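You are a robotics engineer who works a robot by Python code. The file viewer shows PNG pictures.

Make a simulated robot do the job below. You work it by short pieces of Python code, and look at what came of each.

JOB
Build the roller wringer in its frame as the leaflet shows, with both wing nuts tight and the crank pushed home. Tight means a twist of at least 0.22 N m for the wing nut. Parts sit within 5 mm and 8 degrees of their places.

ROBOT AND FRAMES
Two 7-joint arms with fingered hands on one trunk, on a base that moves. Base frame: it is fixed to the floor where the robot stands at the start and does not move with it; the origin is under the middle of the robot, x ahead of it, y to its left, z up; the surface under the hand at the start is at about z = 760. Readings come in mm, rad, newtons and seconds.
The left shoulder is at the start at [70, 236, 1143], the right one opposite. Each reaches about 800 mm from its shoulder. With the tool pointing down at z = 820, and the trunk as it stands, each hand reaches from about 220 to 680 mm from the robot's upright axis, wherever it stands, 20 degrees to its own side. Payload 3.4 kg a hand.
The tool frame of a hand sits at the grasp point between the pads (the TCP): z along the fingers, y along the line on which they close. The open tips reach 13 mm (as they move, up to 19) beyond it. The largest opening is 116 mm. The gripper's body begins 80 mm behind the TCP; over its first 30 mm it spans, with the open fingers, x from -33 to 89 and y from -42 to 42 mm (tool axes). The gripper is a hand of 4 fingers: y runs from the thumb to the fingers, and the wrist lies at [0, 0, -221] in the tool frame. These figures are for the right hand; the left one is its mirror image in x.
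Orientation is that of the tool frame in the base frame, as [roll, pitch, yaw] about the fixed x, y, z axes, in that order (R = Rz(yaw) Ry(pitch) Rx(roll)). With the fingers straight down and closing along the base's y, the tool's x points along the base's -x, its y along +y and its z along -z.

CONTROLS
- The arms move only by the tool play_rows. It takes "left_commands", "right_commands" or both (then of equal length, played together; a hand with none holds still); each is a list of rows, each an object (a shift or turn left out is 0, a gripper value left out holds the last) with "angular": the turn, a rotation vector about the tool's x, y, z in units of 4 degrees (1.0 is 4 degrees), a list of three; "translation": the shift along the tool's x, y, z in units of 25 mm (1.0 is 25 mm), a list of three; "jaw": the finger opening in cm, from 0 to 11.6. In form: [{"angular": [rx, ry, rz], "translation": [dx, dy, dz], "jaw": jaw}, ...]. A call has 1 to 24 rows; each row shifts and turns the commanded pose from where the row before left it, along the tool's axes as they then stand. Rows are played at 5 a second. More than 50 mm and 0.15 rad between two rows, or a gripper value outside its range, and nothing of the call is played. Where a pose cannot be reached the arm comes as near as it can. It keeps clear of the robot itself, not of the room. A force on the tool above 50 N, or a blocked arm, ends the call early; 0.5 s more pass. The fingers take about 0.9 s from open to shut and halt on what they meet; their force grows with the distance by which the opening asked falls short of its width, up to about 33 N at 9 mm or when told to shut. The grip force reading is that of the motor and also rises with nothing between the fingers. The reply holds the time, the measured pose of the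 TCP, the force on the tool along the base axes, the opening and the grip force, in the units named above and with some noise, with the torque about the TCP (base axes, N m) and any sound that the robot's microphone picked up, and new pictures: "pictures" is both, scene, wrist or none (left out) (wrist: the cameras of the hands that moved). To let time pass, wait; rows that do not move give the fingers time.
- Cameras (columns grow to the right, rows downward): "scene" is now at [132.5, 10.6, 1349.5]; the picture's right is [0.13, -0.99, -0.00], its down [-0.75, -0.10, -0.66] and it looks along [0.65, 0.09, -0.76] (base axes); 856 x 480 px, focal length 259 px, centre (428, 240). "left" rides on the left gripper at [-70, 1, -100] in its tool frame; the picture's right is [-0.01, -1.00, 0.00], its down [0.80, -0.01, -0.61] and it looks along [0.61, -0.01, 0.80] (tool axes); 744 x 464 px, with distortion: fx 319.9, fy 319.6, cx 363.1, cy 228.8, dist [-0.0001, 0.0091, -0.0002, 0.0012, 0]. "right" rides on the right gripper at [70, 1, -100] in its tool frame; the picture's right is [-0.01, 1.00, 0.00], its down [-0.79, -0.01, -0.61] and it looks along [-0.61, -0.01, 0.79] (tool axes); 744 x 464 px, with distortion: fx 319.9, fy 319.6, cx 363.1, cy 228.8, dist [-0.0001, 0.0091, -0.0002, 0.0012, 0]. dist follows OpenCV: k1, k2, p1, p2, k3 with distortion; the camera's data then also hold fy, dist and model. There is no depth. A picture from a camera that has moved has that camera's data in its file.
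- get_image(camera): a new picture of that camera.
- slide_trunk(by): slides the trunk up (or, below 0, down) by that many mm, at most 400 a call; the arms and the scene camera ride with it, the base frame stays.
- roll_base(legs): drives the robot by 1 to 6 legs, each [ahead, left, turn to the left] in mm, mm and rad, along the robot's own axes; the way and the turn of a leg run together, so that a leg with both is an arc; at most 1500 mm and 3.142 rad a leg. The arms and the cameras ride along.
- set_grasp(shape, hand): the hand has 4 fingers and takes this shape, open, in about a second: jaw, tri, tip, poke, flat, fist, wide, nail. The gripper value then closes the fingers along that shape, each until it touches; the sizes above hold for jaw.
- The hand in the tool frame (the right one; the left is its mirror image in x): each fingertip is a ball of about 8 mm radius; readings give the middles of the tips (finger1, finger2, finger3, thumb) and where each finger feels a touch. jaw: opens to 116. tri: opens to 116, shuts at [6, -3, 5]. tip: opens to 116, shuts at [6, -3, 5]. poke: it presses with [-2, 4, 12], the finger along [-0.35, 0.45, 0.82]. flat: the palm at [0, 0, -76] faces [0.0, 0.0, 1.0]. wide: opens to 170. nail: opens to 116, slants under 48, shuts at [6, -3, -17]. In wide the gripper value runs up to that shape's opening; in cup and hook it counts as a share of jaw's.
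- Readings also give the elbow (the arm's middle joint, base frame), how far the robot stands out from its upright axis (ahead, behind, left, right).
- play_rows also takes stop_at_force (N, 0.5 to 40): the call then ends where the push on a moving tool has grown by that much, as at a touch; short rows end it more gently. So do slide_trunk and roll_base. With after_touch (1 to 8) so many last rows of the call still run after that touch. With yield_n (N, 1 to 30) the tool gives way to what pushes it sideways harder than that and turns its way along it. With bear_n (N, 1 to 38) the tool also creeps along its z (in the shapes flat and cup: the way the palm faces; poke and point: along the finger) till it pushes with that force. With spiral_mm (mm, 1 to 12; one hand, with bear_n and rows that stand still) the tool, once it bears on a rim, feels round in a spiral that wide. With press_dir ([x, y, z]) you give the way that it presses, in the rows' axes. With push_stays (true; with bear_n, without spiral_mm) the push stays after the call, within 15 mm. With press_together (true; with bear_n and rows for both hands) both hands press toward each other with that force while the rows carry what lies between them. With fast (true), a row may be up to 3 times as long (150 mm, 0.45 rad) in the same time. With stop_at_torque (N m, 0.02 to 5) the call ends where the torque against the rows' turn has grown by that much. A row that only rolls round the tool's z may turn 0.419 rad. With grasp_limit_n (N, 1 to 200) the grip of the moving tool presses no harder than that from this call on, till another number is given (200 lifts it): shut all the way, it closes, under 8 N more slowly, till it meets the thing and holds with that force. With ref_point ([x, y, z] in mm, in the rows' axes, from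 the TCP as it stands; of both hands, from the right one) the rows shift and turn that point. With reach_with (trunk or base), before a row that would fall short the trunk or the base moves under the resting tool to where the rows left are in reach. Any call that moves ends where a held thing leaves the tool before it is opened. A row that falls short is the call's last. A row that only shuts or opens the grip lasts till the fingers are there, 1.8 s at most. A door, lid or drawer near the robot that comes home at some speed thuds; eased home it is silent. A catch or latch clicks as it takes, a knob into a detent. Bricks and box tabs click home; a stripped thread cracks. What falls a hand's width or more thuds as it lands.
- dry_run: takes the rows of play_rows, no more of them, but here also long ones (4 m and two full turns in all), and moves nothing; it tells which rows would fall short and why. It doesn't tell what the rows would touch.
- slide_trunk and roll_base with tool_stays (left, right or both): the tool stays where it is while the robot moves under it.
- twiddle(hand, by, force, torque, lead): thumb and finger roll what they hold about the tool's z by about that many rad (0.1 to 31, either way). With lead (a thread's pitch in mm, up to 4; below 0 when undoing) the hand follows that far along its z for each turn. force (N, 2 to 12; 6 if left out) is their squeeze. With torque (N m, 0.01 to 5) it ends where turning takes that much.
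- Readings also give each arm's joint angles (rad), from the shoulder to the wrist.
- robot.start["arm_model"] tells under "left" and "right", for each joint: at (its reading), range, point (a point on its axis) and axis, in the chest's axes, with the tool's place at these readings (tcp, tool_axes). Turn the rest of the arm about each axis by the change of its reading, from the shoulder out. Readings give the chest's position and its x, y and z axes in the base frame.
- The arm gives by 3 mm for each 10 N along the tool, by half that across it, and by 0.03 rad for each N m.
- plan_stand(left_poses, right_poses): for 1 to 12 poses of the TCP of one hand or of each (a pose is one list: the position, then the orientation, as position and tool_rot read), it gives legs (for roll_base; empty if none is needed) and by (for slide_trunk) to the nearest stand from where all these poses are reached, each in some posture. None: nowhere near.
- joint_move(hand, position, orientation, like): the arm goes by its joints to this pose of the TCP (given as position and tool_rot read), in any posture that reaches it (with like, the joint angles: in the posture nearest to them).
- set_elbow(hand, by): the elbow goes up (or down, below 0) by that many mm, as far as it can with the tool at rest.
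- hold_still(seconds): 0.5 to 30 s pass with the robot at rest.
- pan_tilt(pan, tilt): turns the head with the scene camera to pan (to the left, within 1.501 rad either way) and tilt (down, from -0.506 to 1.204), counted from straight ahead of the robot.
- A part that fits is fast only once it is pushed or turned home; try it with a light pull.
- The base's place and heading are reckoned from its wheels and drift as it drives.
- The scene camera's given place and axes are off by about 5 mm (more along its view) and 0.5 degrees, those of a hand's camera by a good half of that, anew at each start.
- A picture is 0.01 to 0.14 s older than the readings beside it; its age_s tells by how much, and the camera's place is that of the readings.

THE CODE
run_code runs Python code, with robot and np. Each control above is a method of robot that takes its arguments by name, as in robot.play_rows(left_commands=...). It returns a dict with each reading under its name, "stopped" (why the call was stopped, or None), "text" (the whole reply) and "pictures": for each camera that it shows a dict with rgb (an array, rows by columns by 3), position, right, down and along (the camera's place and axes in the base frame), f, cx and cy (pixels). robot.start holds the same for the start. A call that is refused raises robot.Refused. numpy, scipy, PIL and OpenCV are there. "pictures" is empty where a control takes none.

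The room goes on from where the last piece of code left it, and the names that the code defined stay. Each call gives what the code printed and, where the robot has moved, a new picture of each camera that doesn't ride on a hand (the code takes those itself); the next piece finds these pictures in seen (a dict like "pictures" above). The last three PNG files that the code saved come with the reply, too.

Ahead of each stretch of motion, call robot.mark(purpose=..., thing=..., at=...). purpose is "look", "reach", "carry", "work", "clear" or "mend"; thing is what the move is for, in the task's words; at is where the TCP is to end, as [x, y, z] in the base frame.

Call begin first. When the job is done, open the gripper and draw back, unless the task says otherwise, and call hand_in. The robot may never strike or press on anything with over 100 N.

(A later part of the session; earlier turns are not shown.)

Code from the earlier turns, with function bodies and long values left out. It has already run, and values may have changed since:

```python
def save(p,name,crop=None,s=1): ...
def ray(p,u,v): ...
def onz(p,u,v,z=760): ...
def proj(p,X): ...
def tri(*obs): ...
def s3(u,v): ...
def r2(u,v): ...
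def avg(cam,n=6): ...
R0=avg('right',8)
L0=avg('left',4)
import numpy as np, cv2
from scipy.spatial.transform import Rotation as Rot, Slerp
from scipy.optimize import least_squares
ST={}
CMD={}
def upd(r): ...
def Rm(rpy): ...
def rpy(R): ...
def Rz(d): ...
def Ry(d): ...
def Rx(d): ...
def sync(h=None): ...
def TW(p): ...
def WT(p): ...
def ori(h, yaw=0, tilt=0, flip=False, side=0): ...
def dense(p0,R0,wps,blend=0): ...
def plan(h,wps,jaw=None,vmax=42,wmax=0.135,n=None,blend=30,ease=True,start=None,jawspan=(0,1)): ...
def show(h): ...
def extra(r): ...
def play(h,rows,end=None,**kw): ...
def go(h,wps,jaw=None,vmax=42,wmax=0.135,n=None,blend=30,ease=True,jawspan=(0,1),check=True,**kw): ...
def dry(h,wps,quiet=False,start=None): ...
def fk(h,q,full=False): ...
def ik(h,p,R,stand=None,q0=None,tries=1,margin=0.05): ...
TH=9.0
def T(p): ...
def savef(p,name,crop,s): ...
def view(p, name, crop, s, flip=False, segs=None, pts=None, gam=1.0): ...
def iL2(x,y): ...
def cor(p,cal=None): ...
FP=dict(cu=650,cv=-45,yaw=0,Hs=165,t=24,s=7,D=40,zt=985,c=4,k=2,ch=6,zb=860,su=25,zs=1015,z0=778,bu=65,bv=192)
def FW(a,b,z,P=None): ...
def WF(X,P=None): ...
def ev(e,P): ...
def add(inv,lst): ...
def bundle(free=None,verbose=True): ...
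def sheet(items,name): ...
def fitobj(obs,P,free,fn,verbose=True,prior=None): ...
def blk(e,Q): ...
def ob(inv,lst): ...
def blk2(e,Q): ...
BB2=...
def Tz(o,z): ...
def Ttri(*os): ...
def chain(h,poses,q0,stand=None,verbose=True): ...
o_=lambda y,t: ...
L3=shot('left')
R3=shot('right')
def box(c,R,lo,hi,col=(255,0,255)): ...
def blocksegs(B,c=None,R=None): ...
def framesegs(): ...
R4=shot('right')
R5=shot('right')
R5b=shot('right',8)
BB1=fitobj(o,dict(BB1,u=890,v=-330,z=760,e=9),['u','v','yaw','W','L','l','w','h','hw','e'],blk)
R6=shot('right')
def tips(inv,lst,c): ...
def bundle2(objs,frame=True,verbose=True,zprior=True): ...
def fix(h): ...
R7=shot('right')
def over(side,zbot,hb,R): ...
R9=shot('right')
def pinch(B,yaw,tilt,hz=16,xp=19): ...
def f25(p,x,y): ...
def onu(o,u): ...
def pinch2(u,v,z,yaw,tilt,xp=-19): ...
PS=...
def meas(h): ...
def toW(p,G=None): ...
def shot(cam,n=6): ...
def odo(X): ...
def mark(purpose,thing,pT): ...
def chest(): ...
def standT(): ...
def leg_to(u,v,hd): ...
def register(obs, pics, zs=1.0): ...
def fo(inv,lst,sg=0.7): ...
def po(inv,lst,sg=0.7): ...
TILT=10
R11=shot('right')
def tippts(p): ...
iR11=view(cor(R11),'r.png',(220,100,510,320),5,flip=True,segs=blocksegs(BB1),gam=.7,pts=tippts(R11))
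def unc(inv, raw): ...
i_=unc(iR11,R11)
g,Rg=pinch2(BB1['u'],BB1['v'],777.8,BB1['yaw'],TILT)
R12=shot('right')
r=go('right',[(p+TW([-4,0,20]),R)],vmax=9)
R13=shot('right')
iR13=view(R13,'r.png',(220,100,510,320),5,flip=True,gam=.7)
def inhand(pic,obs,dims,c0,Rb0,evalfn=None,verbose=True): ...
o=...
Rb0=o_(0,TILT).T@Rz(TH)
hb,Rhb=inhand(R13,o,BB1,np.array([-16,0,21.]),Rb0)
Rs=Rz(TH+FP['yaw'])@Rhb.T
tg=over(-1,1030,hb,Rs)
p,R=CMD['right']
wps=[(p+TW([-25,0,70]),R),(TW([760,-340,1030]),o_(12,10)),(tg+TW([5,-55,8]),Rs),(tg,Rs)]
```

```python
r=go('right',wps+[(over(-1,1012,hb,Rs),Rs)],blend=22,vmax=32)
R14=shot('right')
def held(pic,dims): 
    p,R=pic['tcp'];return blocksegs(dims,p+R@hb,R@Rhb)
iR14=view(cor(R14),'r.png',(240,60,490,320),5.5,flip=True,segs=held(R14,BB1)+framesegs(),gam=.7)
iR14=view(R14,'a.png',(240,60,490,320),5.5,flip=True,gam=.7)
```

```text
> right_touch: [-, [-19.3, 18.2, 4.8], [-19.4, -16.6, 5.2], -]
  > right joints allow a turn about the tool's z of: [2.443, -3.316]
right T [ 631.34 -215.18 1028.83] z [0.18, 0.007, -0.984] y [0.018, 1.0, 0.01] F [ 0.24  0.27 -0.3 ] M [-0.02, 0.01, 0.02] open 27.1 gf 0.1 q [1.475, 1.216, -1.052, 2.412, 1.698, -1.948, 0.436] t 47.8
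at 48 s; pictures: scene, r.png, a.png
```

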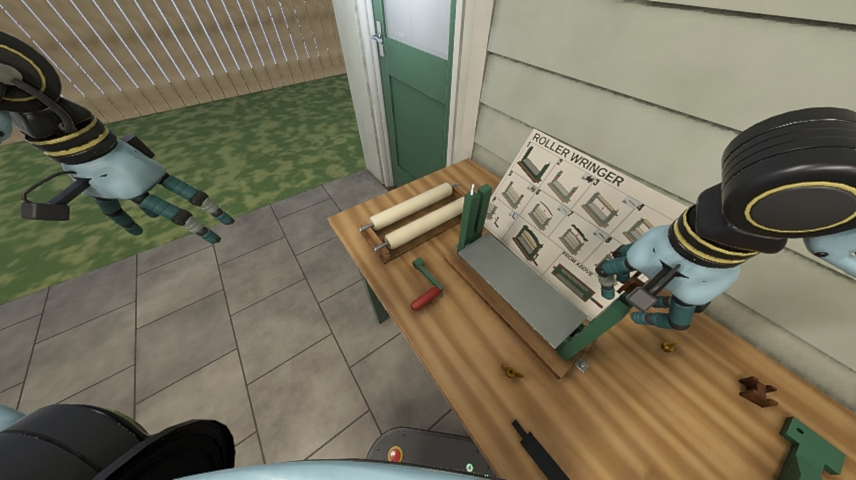

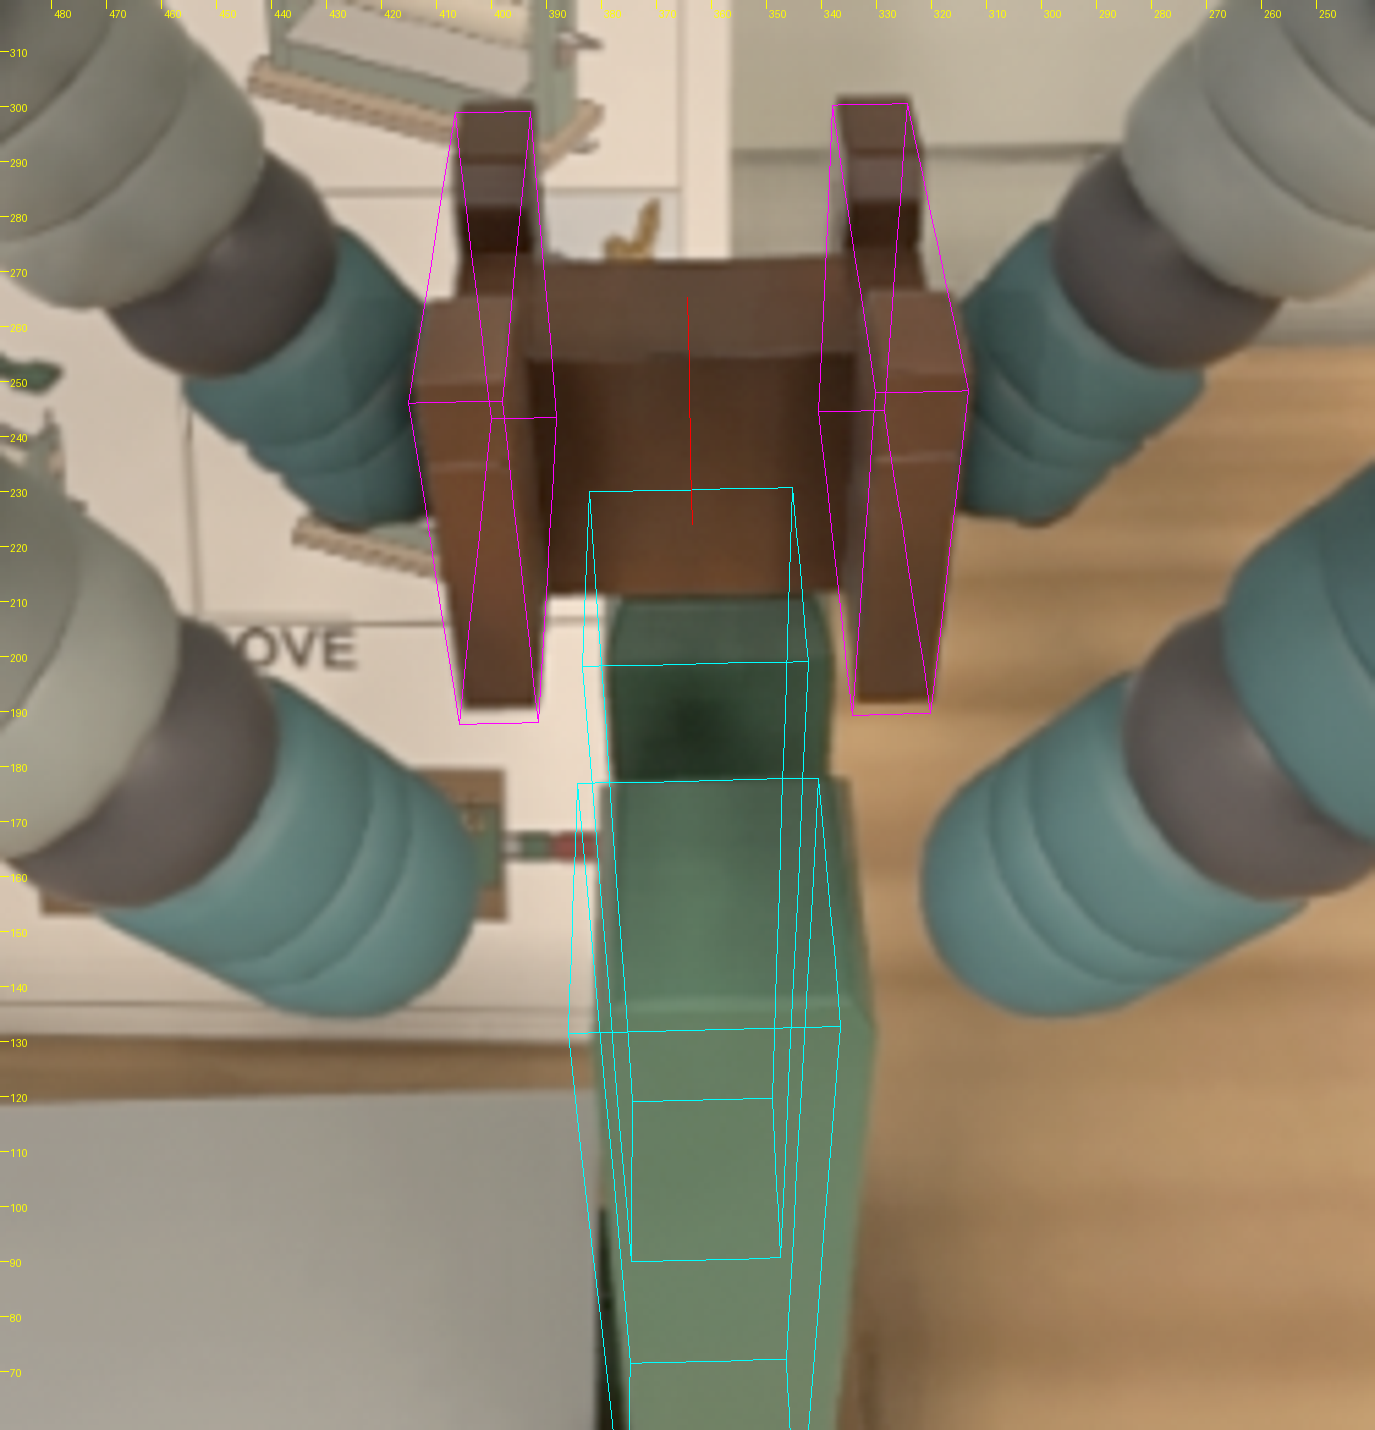

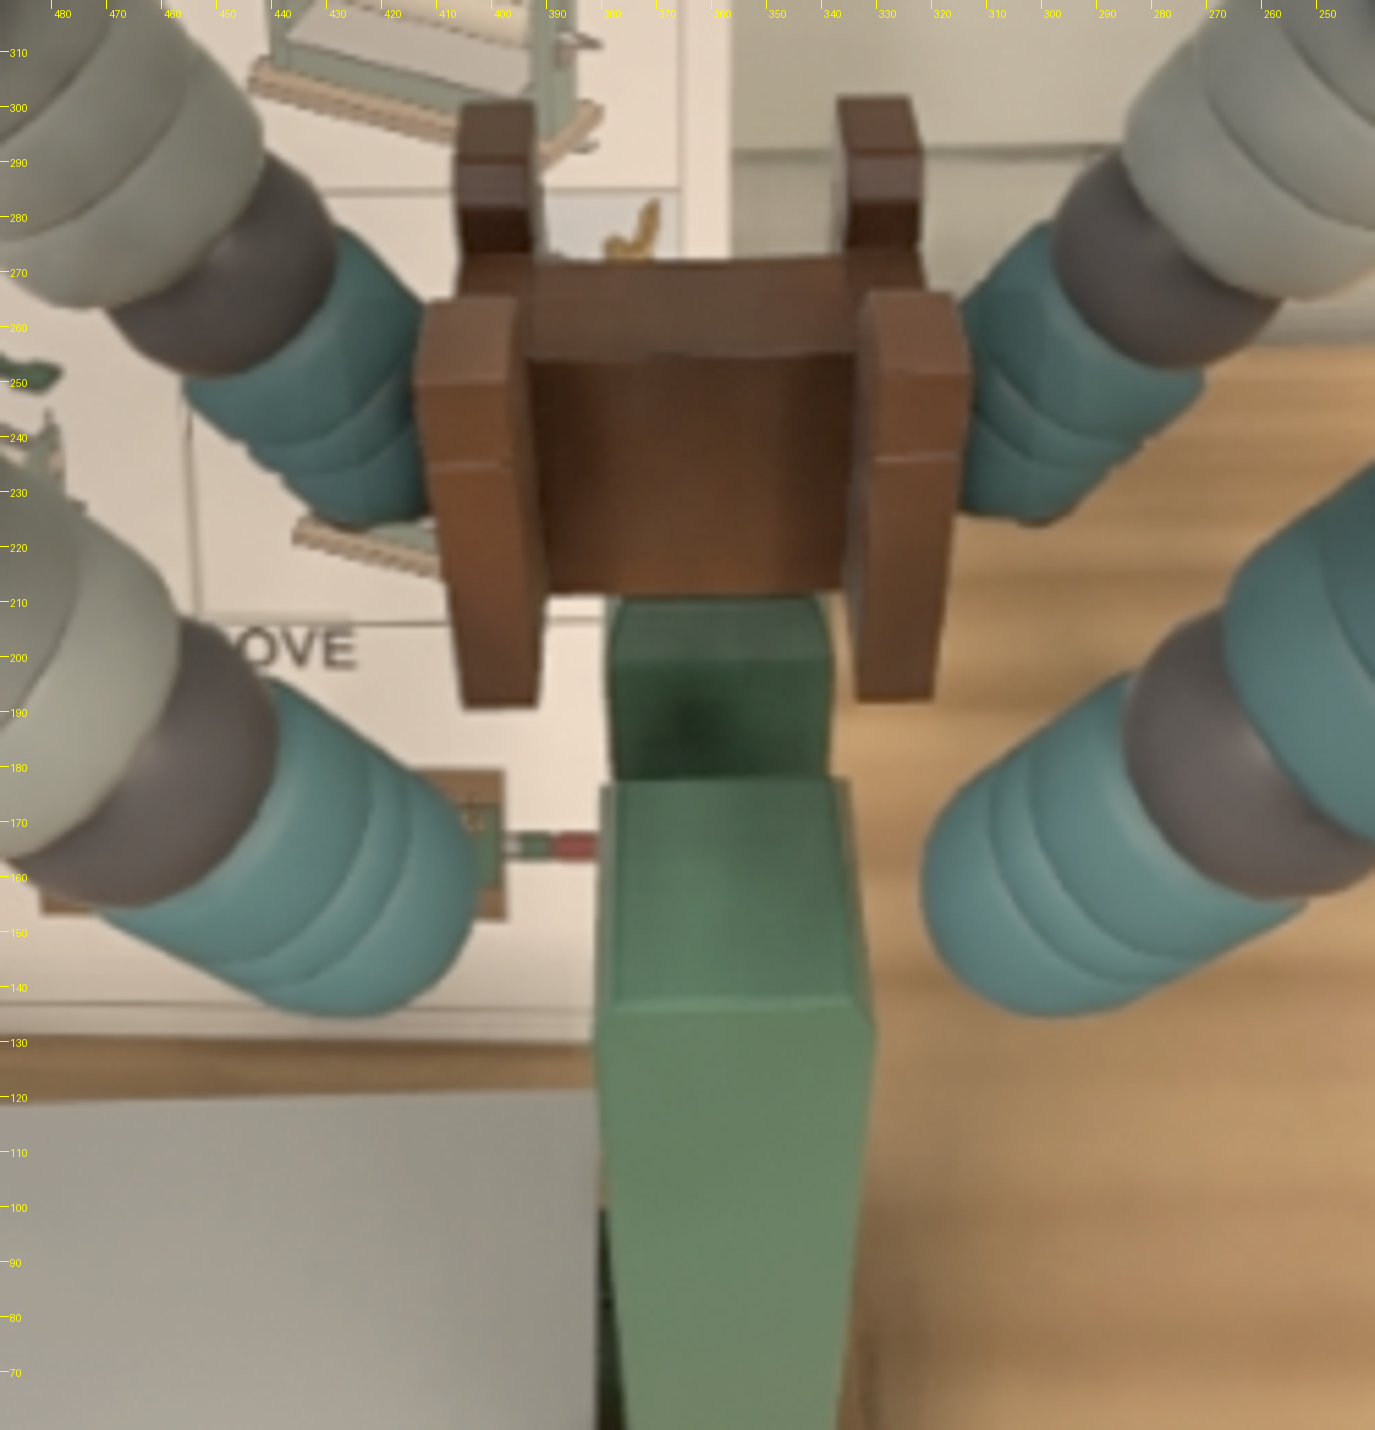

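```python
def frameoff(obs,zs=1.0,P=None):
    def f(x):
        r=[x[2]/zs*.5]
        for p,u,v,e in obs: r+=list(proj(cor(p),ev(e,FP)+TW(x))[0]-[u,v])
        return np.array(r)
    s=least_squares(f,np.zeros(3),loss='soft_l1');print('frame seen off by',s.x,'rms',np.sqrt((s.fun**2).mean()));return s.x
o=ob(iR14,[(463,710,'-W,L,0'),(538,708,'-W,l,0'),(857,703,'-W,-l,0'),(934,701,'-W,-L,0'),(414,378,'-W,L,h'),(970,372,'-W,-L,h'),(461,102,'W,L,h'),(533,100,'W,l,h'),(837,97,'W,-l,h'),(908,96,'W,-L,h'),(548,595,'-w,l,0'),(843,593,'-w,-l,0')])
hb,Rhb=inhand(R14,o,BB1,hb,Rhb)
fo_=frameoff(ob(iR14,[(615,1012,'-D,Ri-k,zt'),(852,1005,'-D,Ro+k,zt'),(593,1040,'-D,Ri,zc'),(877,1035,'-D,Ro,zc'),(600,786,'-s,Ri,zc'),(850,778,'-s,Ro,zc'),(607,661,'s,Ri,zc'),(834,656,'s,Ro,zc')]))
p,R=R14['tcp'];print('block rel. slot',WF(p+R@hb-TW(fo_))-[0,-FP['Hs'],0],'block rot',np.degrees(Rot.from_matrix(Rz(-TH-FP['yaw'])@R@Rhb).as_rotvec()),'cmd-meas',WT(fix('right')))
# dry run of the descent with the pivot
def slotpose(side,zpin,tilt,d=np.zeros(3)):
    Rs0=Rz(TH+FP['yaw'])@Rhb.T
    pin=np.array([-19,0,5.]); base=FW(0,side*FP['Hs'],zpin)+TW(d)-Rs0@hb+Rs0@pin
    R=Rz(TH+FP['yaw'])@Ry(-tilt)@Rz(-TH-FP['yaw'])@Rs0
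    return base-R@pin,R
w=[slotpose(-1,965,0),slotpose(-1,925,10),slotpose(-1,890,27),slotpose(-1,864,33)]
dry('right',w)
def palmclear(side,p,R):
    pts=[FW(a,side*FP['Hs'],z) for a in np.linspace(-FP['D'],FP['D'],9) for z in np.linspace(900,FP['zt'],12)]+[FW(-side*FP['su']+a,side*FP['Hs'],z) for a in(-4,4) for z in np.linspace(993,FP['zs'],6)]
    X=(np.array(pts)-p)@R;sg=1
    dx=np.maximum(np.maximum(-33-X[:,0],X[:,0]-89),0);dz=np.maximum(X[:,2]+77,0)
    return round(float(np.hypot(dx,dz).min()),1)
print([palmclear(-1,*x) for x in w],[palmclear(1,*slotpose(1,z,t)) for z,t in((965,0),(940,15),(925,25),(890,33),(864,35))])
```

```text
in hand [-17.23   0.14  19.4    0.17   0.94  -0.14] rms 0.30428997789650275
frame seen off by [-2.87 -2.22  3.38] rms 0.5830781986084761
block rel. slot [   0.81    2.25 1009.46] block rot [ 0.15  0.89 -0.15] cmd-meas [ 2.83 -0.25 -0.41]
8 right hand would fall short: row 3, 4, 5, 6, 7, 8 (row 3: joint 4 at its end (1 is at the shoulder); short by 17.0 mm and 0.052 rad; the last pose is in reach with the trunk moved by 50.0 mm; with reach_with the robot looks for a place from which the rows are in reach)
right fingertips at the last pose, as now bent (base frame): [[649.0, -102.0, 851.0], [676.0, -97.0, 877.0], [681.0, -143.0, 877.0], [654.0, -144.0, 850.0]]
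[46.7, 20.9, 9.3, 17.1] [36.9, 12.0, 13.3, 17.0, 19.2]
at 48 s; pictures: scene
```

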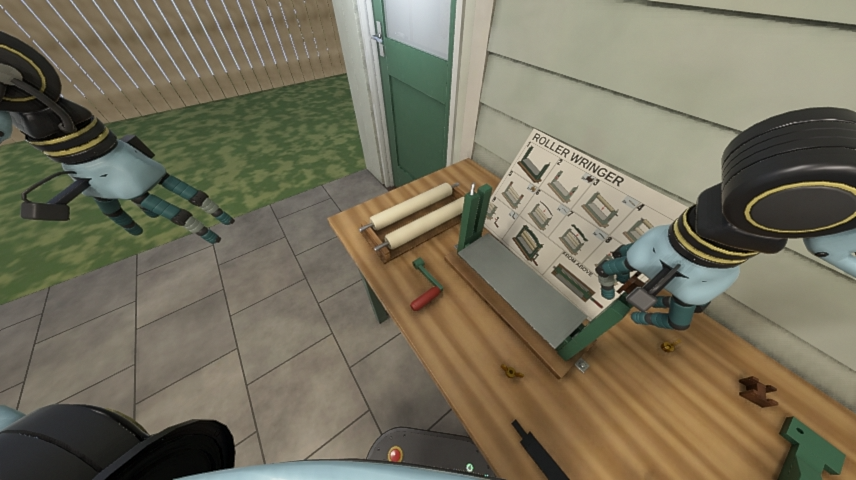

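```python
Rs=Rz(TH+FP['yaw'])@Rhb.T
w=[(over(-1,1040,hb,Rs),Rs),(over(1,1040,hb,Rs),Rs),(over(1,1014,hb,Rs),Rs)]
dry('right',w+[slotpose(1,z,t) for z,t in((965,0),(940,12),(925,22),(890,30),(864,32))])
print([palmclear(1,*slotpose(1,z,t)) for z,t in((965,0),(952,6),(940,12),(932,17),(925,22),(910,26),(890,30),(864,32))])
```

```text
16 every row is in reach
right fingertips at the last pose, as now bent (base frame): [[607.0, 223.0, 851.0], [634.0, 228.0, 877.0], [640.0, 182.0, 877.0], [612.0, 181.0, 851.0]]
[36.9, 23.1, 11.7, 5.3, 9.3, 9.4, 13.0, 15.7]
at 48 s; pictures: scene
```

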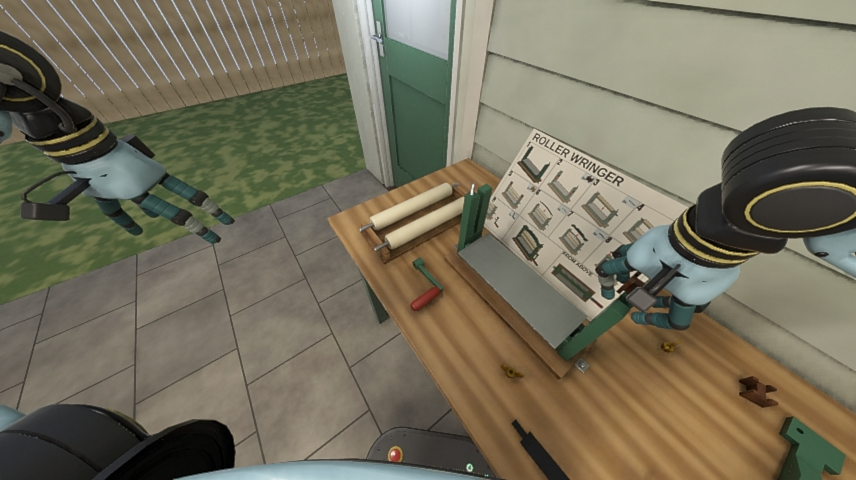

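```python
mark('carry','first lower bearing block to the left slot',WT(slotpose(1,864,32)[0]))
w=[(over(-1,1042,hb,Rs),Rs),(over(1,1042,hb,Rs),Rs),(over(1,1016,hb,Rs),Rs)]
r=go('right',w,blend=14,vmax=32)
R15=shot('right')
view(cor(R15),'r.png',(240,60,490,320),5.5,flip=True,segs=held(R15,BB1)+framesegs(),gam=.7)
iR15=view(R15,'a.png',(240,60,490,320),5.5,flip=True,gam=.7)
```

```text
> right_touch: [-, [-18.0, 18.0, 4.7], [-19.1, -18.4, 5.4], -]
  > right joints allow a turn about the tool's z of: [2.793, -2.967]
right T [ 634.59  112.75 1031.33] z [0.197, -0.0, -0.98] y [0.018, 1.0, 0.004] F [-0.41 -0.64  0.4 ] M [0.01, 0.05, 0.0] open 27.1 gf 0.1 q [1.819, 0.016, -1.62, 0.899, 1.595, -1.709, 0.126] t 51.7
at 52 s; pictures: scene, r.png, a.png
```

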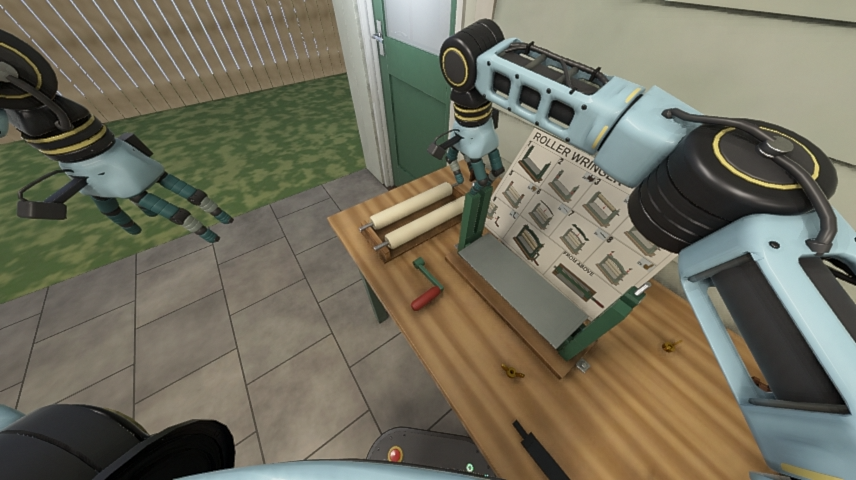

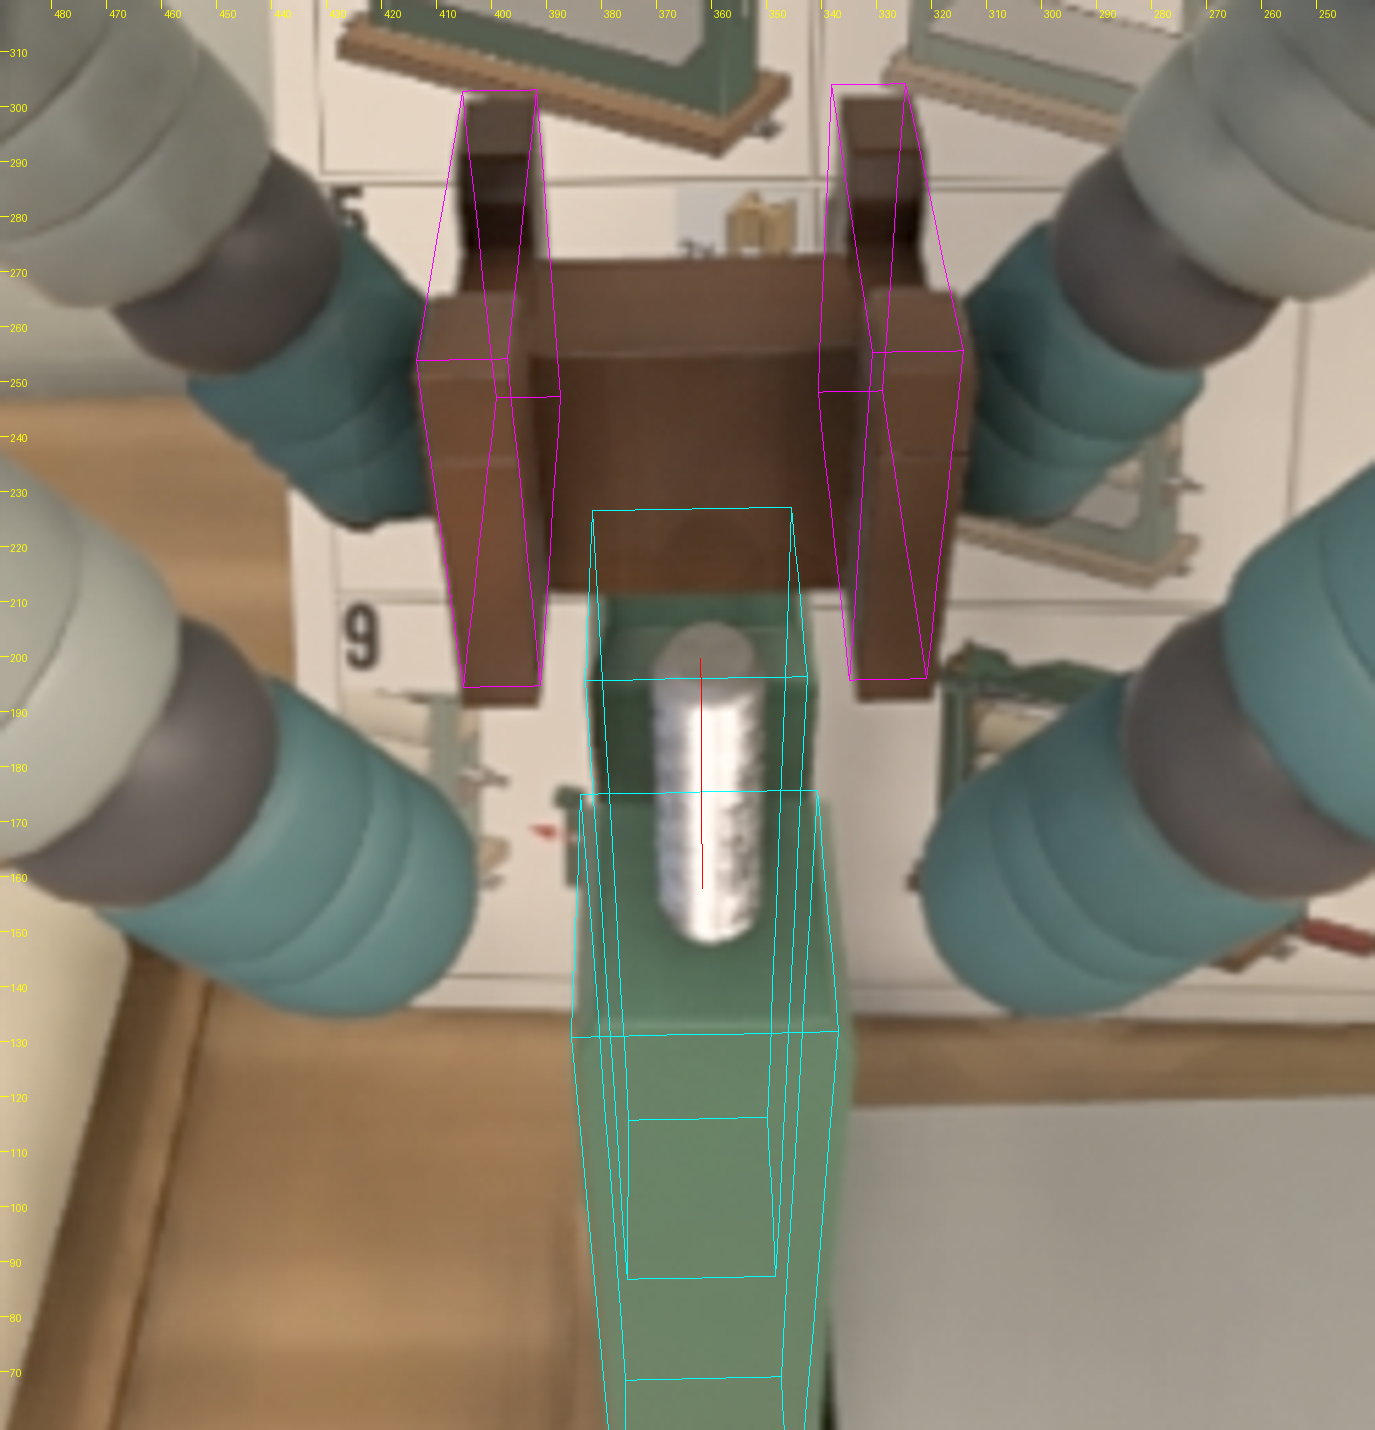

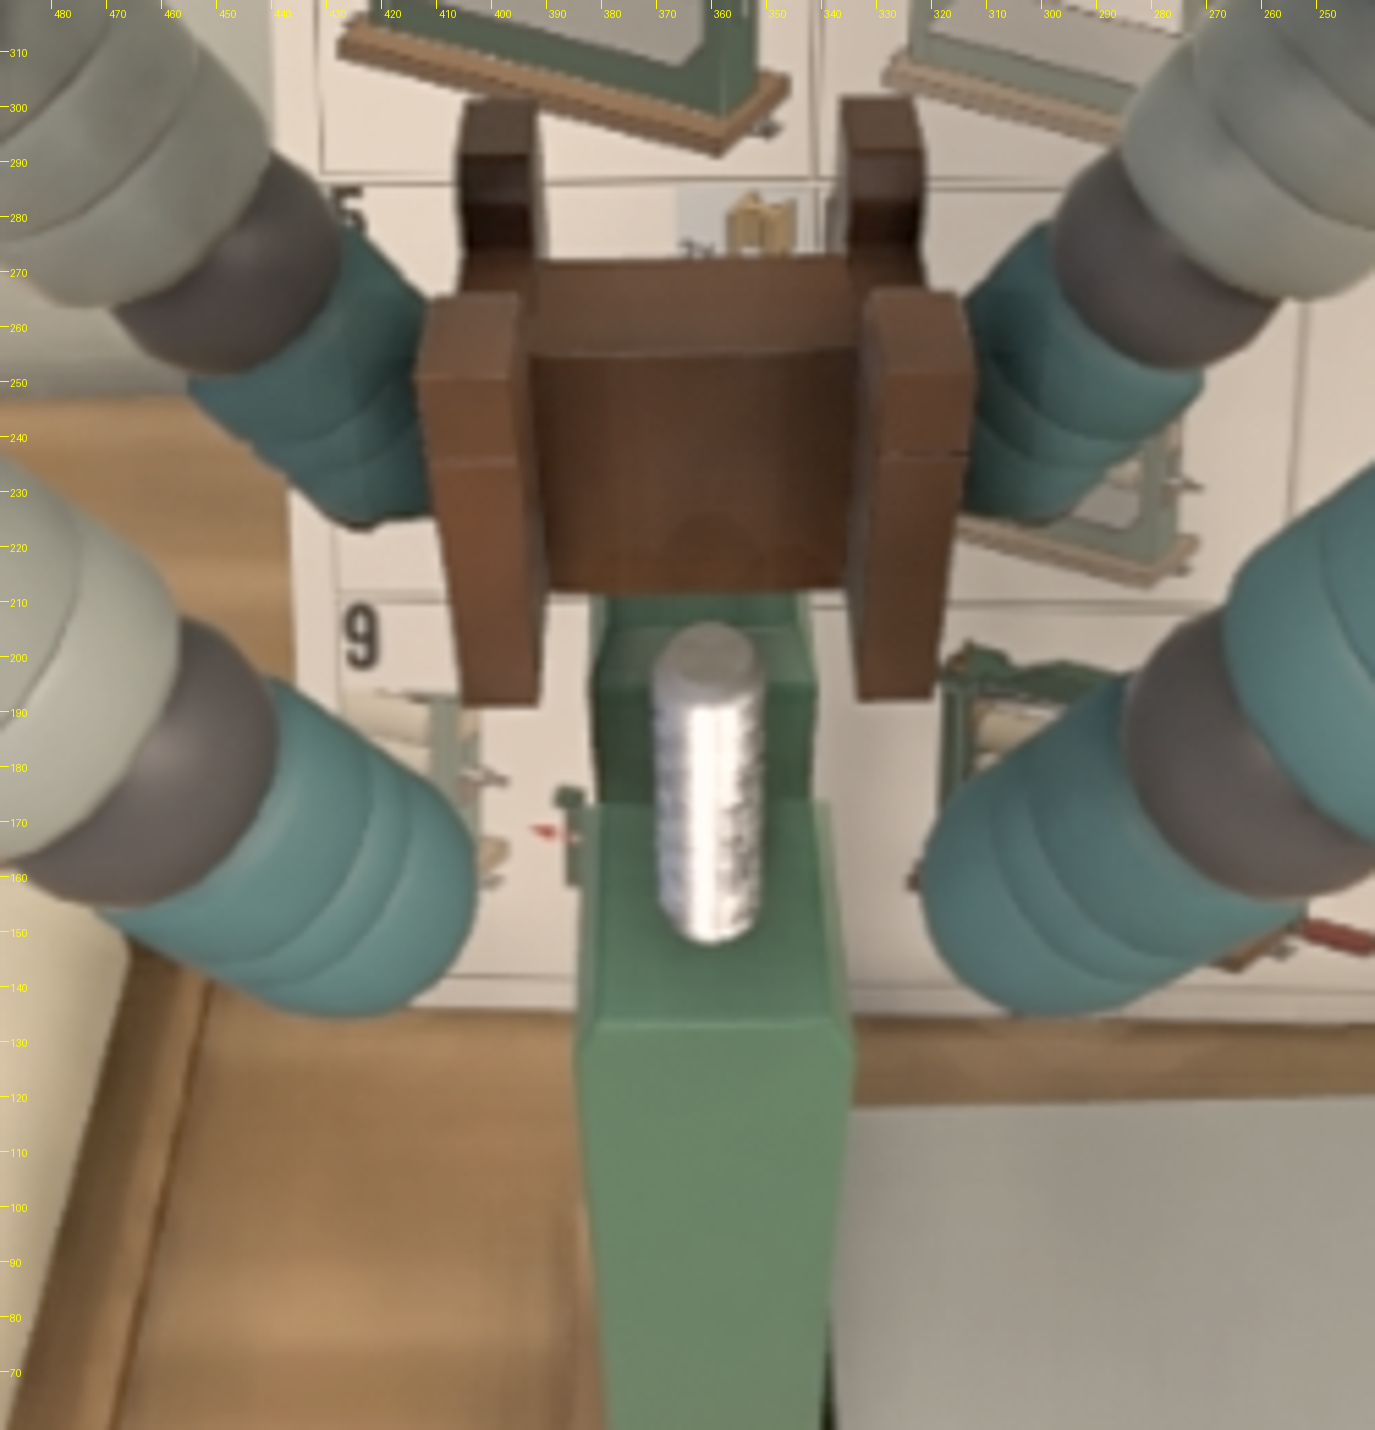

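```python
def camB(p):
    B=np.stack([p['right'],p['down'],p['along']],1); U,_,V=np.linalg.svd(B);return U@V
MOUNT={}
def mount(h,pics):
    P=[p['tcp'][1].T@(p['position']-p['tcp'][0]) for p in pics];Q=Rot.from_matrix([p['tcp'][1].T@camB(p) for p in pics])
    print(np.array(P).std(0));MOUNT[h]=(np.median(P,0),Q.mean().as_matrix());print(MOUNT[h][0],np.round(MOUNT[h][1].T,3).tolist())
R0['tcp']=(np.array(robot.start['right_position']),Rm(robot.start['right_tool_rot']));L0['tcp']=(np.array(robot.start['left_position']),Rm(robot.start['left_tool_rot']))
mount('right',[R0,R3,R4,R5,R5b,R6,R7,R9,R11,R12,R13,R14,R15]);mount('left',[L0,L3])
def camtcp(p):
    m,Q=MOUNT[p['cam']];R=camB(p)@Q.T;return p['position']-R@m,R
def shot(cam,n=6):
    robot.get_image(camera=cam)
    p=toW(avg(cam,n));p['cam']=cam
    if cam!='scene': p['tcp']=camtcp(p)
    return p
for p in(R13,R14,R15): print(WT(p['tcp'][0])-WT(camtcp(p)[0]));p['tcp']=camtcp(p)
R15b=shot('right');print(WT(R15b['tcp'][0]),WT(R15['tcp'][0]))
o=ob(iR15,[(463,708,'-W,L,0'),(539,707,'-W,l,0'),(858,701,'-W,-l,0'),(934,700,'-W,-L,0'),(416,378,'-W,L,h'),(976,372,'-W,-L,h'),(467,101,'W,L,h'),(536,99,'W,l,h'),(840,97,'W,-l,h'),(911,96,'W,-L,h'),(548,593,'-w,l,0'),(845,589,'-w,-l,0')])
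hb,Rhb=inhand(R15,o,BB1,hb,Rhb)
fo_=frameoff(ob(iR15,[(600,1027,'-D,Lo-k,zt'),(832,1024,'-D,Li+k,zt'),(576,1060,'-D,Lo,zc'),(856,1055,'-D,Li,zc'),(585,806,'-s,Lo,zc'),(830,802,'-s,Li,zc'),(591,688,'s,Lo,zc'),(818,684,'s,Li,zc'),(610,628,'s+c,Lo-k,zt'),(708,657,'-su,Hs,zs')]))
p,R=R15['tcp'];rel=WF(p+R@hb-TW(fo_))-[0,FP['Hs'],0];print('block rel. slot',rel,'block rot',np.degrees(Rot.from_matrix(Rz(-TH-FP['yaw'])@R@Rhb).as_rotvec()),'cmd-meas',WT(CMD['right'][0]-p))
```

```text
[1.14 1.28 0.69]
[  69.17    0.84 -100.9 ] [[-0.01, 1.0, 0.0], [-0.795, -0.008, -0.607], [-0.607, -0.006, 0.795]]
[0.47 0.9  0.35]
[-69.73   1.2  -98.28] [[-0.008, -1.0, 0.0], [0.794, -0.007, -0.608], [0.608, -0.005, 0.794]]
[1.17 0.37 0.37]
[ 0.09 -0.17  0.09]
[ 2.63 -0.06 -0.28]
[ 631.96  112.82 1031.61] [ 631.96  112.82 1031.61]
in hand [-17.53  -0.13  19.33   0.29  -0.21  -0.05] rms 0.3542157080619624
frame seen off by [-4.05 -0.66  3.24] rms 0.6414979814596187
block rel. slot [   0.41    0.84 1012.86] block rot [ 0.07 -0.29 -0.13] cmd-meas [ 3.93 -0.54  0.05]
at 52 s; pictures: none, as the robot has not moved
```

```python
MOUNT['right']=(np.array([69.7,.9,-100.3]),MOUNT['right'][1]);MOUNT['left']=(np.array([-69.7,.9,-100.]),MOUNT['left'][1])
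def descent(h,rel,steps,pin=np.array([-19,0,5.])):
    p,R=CMD[h];c=p+R@pin+Rz(TH+FP['yaw'])@np.array([-rel[0],-rel[1],0]);out=[]
    for z,t in steps:
        R2=Rz(TH+FP['yaw'])@Ry(-t)@Rz(-TH-FP['yaw'])@R
        out.append((c+[0,0,z-rel[2]]-R2@pin,R2))
    return out
W_=descent('right',rel,[(1004,0),(966,0),(952,9),(940,17),(925,25),(895,31),(861,32)])
r=go('right',W_[:2],vmax=6,blend=3,stop_at_force=4)
R16=shot('right')
iR16=view(R16,'a.png',(240,60,490,320),5,flip=True,gam=.7)
```

```text
> right_touch: [-, [-19.8, 18.5, 5.3], [-19.1, -17.4, 4.8], -]
  > right joints allow a turn about the tool's z of: [2.793, -3.142]
right T [634.24 110.98 984.33] z [0.197, 0.001, -0.98] y [0.018, 1.0, 0.005] F [-0.55  0.39 -0.1 ] M [0.05, -0.05, 0.04] open 26.7 gf 0.1 q [1.747, 0.052, -1.669, 0.983, 1.569, -1.623, 0.176] t 54.5
at 54 s; pictures: scene, a.png
```

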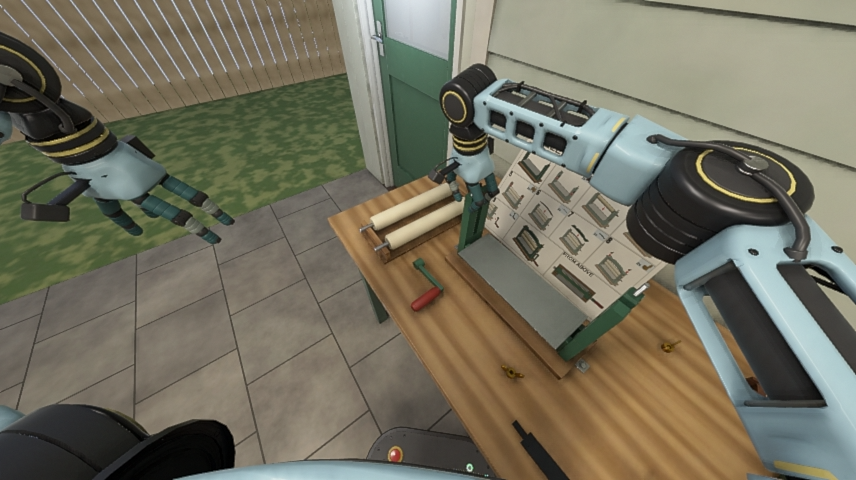

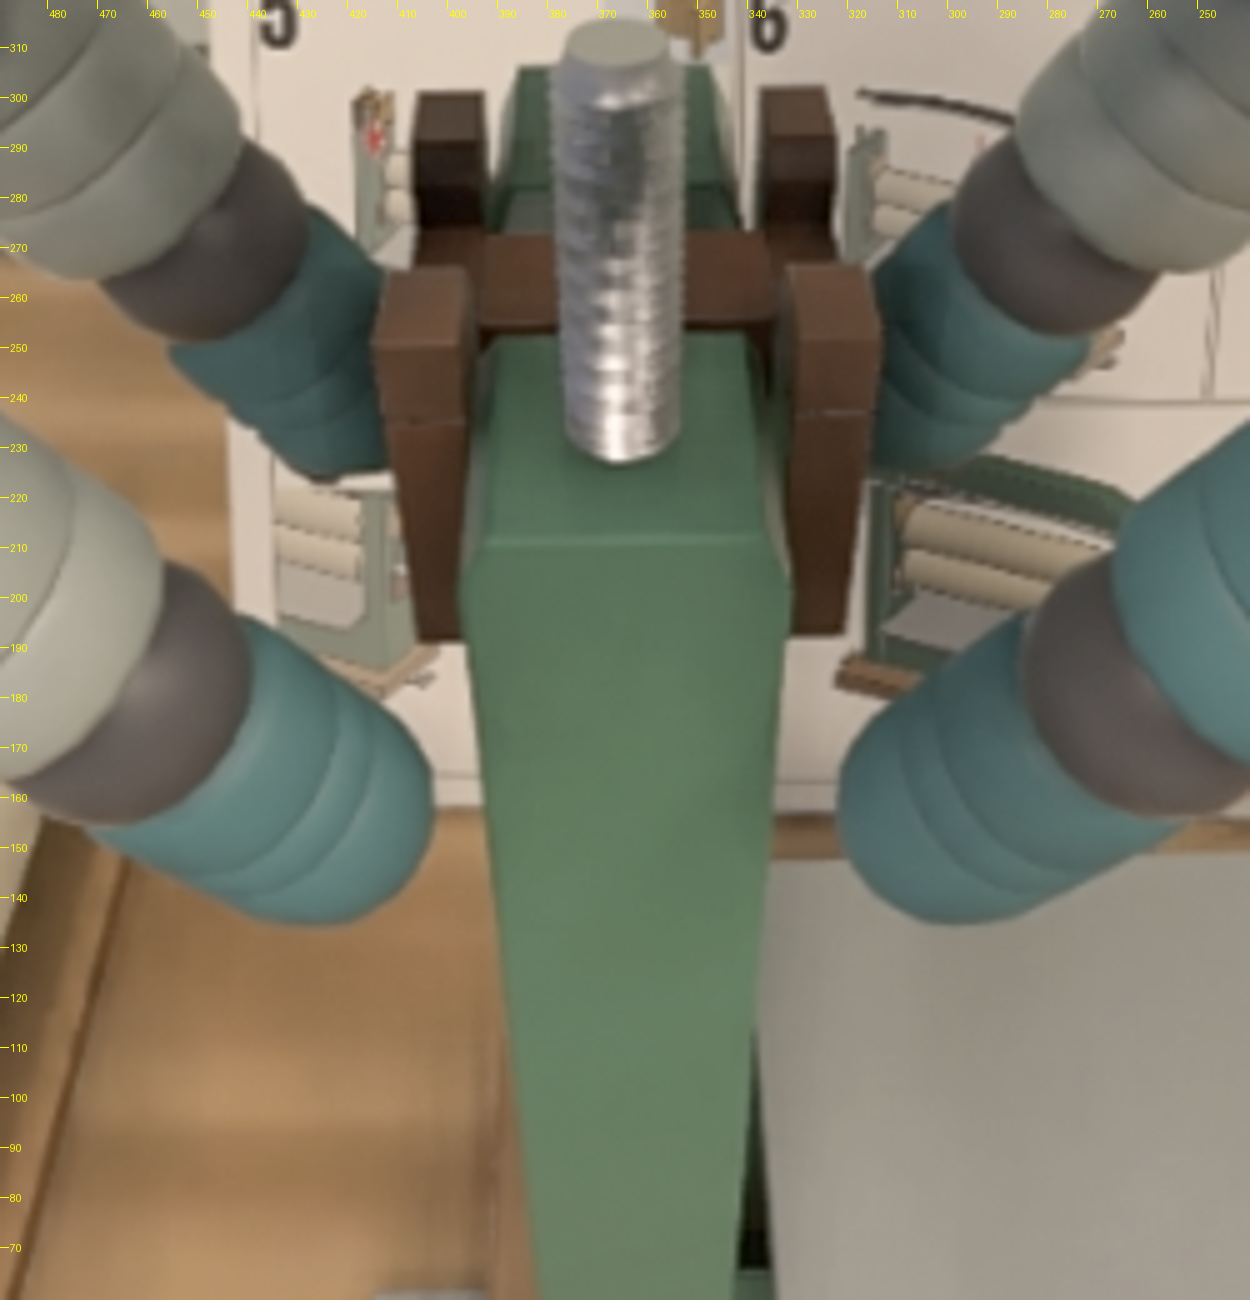

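```python
r=go('right',W_[2:],vmax=6,wmax=0.07,blend=10,stop_at_force=5)
R17=shot('right')
iR17=view(R17,'a.png',(200,60,530,360),4,flip=True,gam=.7)
print(WF(R17['tcp'][0]+R17['tcp'][1]@np.array([-19,0,5.])))
```

```text
> right_touch: [-, [-18.5, 18.0, 4.3], [-19.5, -17.2, 4.6], -]
  > right joints allow a turn about the tool's z of: [2.967, -3.491]
right T [636.05 111.64 869.23] z [0.683, 0.0, -0.73] y [0.01, 1.0, 0.01] F [-0.11  1.23  1.5 ] M [-0.01, 0.0, 0.04] open 26.7 gf 0.1 q [1.627, -0.154, -2.047, 1.08, 1.185, -1.538, 0.572] t 59.7
[ -2.86 163.05 880.29]
at 60 s; pictures: scene, a.png
```

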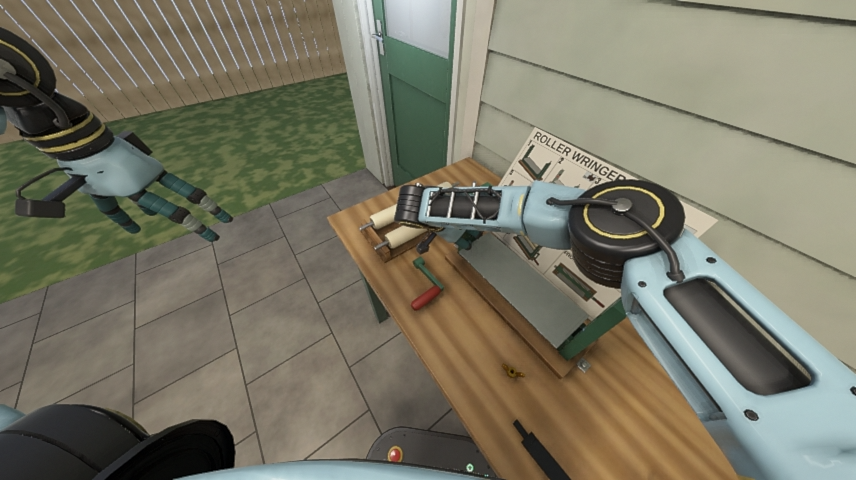

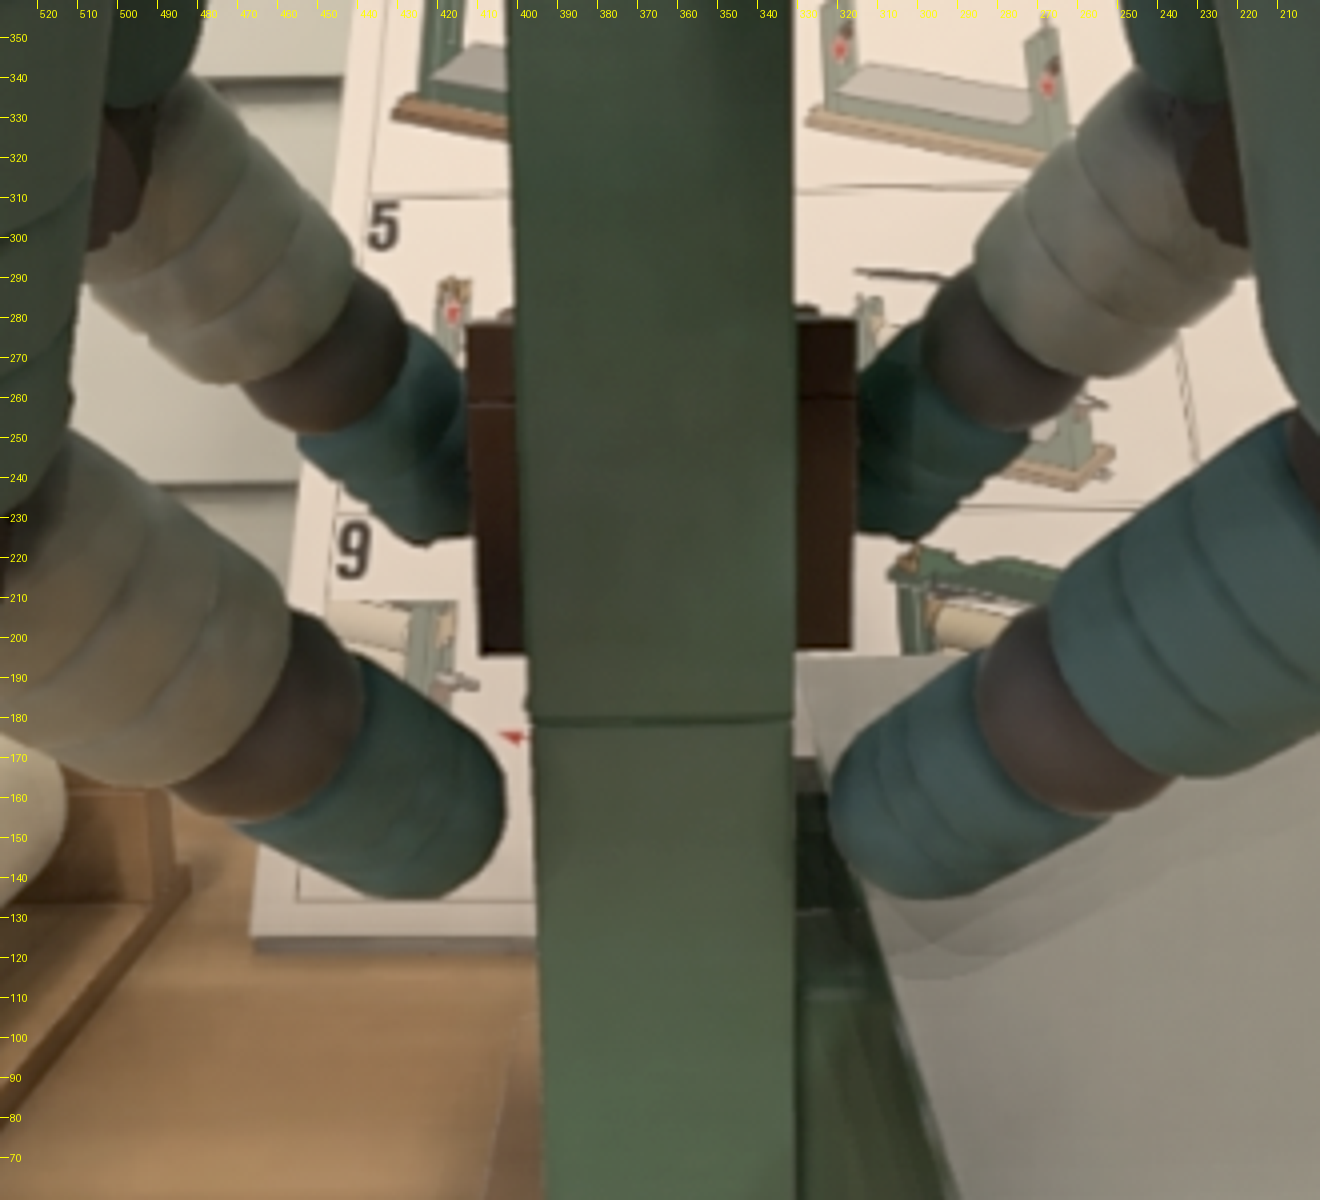

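```python
p,R=CMD['right']
g2,Rg2=pinch2(BB2['u'],BB2['v'],777.8,BB2['yaw'],TILT);ax2=WT(Rg2[:,2])
w=[(p+TW([-62,0,22]),R),(TW([575,70,1010]),o_(0,30)),(TW([640,-60,1075]),o_(-10,15)),(TW([760,-340,1060]),o_(-45,10)),(TW(g2-ax2*170),Rg2),(TW(g2-ax2*80),Rg2)]
dry('right',w)
mark('clear','first lower bearing block',WT(p+TW([-62,0,22])))
r=upd(robot.play_rows(right_commands=[{'jaw':4.8}]));extra(r)
r=go('right',w[:1],vmax=25)
R18=shot('right');view(R18,'a.png',(250,120,480,300),5,flip=True,gam=.6)
```

```text
24 right hand would fall short: row 16, 17, 18 (row 16: joint 1, 6 at its end (1 is at the shoulder); short by 7.0 mm and 0.017 rad; another posture of the arm reaches the last pose; with reach_with the robot looks for a place from which the rows are in reach)
right fingertips at the last pose, as now bent (base frame): [[937.0, -300.0, 849.0], [953.0, -334.0, 855.0], [913.0, -352.0, 855.0], [899.0, -317.0, 848.0]]
  > right_touch: [-, [-19.6, 18.3, 3.2], [-19.3, -17.4, 3.2], -]
  > right joints allow a turn about the tool's z of: [2.967, -3.491]
  > right joints allow a turn about the tool's z of: [2.443, -3.665]
right T [574.97 110.88 890.63] z [0.683, 0.002, -0.73] y [0.009, 1.0, 0.011] F [ 0.34  0.86 -0.1 ] M [-0.02, 0.01, 0.02] open 47.9 gf 0.0 q [1.655, -0.236, -1.981, 1.136, 1.211, -1.656, 0.653] t 63.0
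at 63 s; pictures: scene, a.png
```

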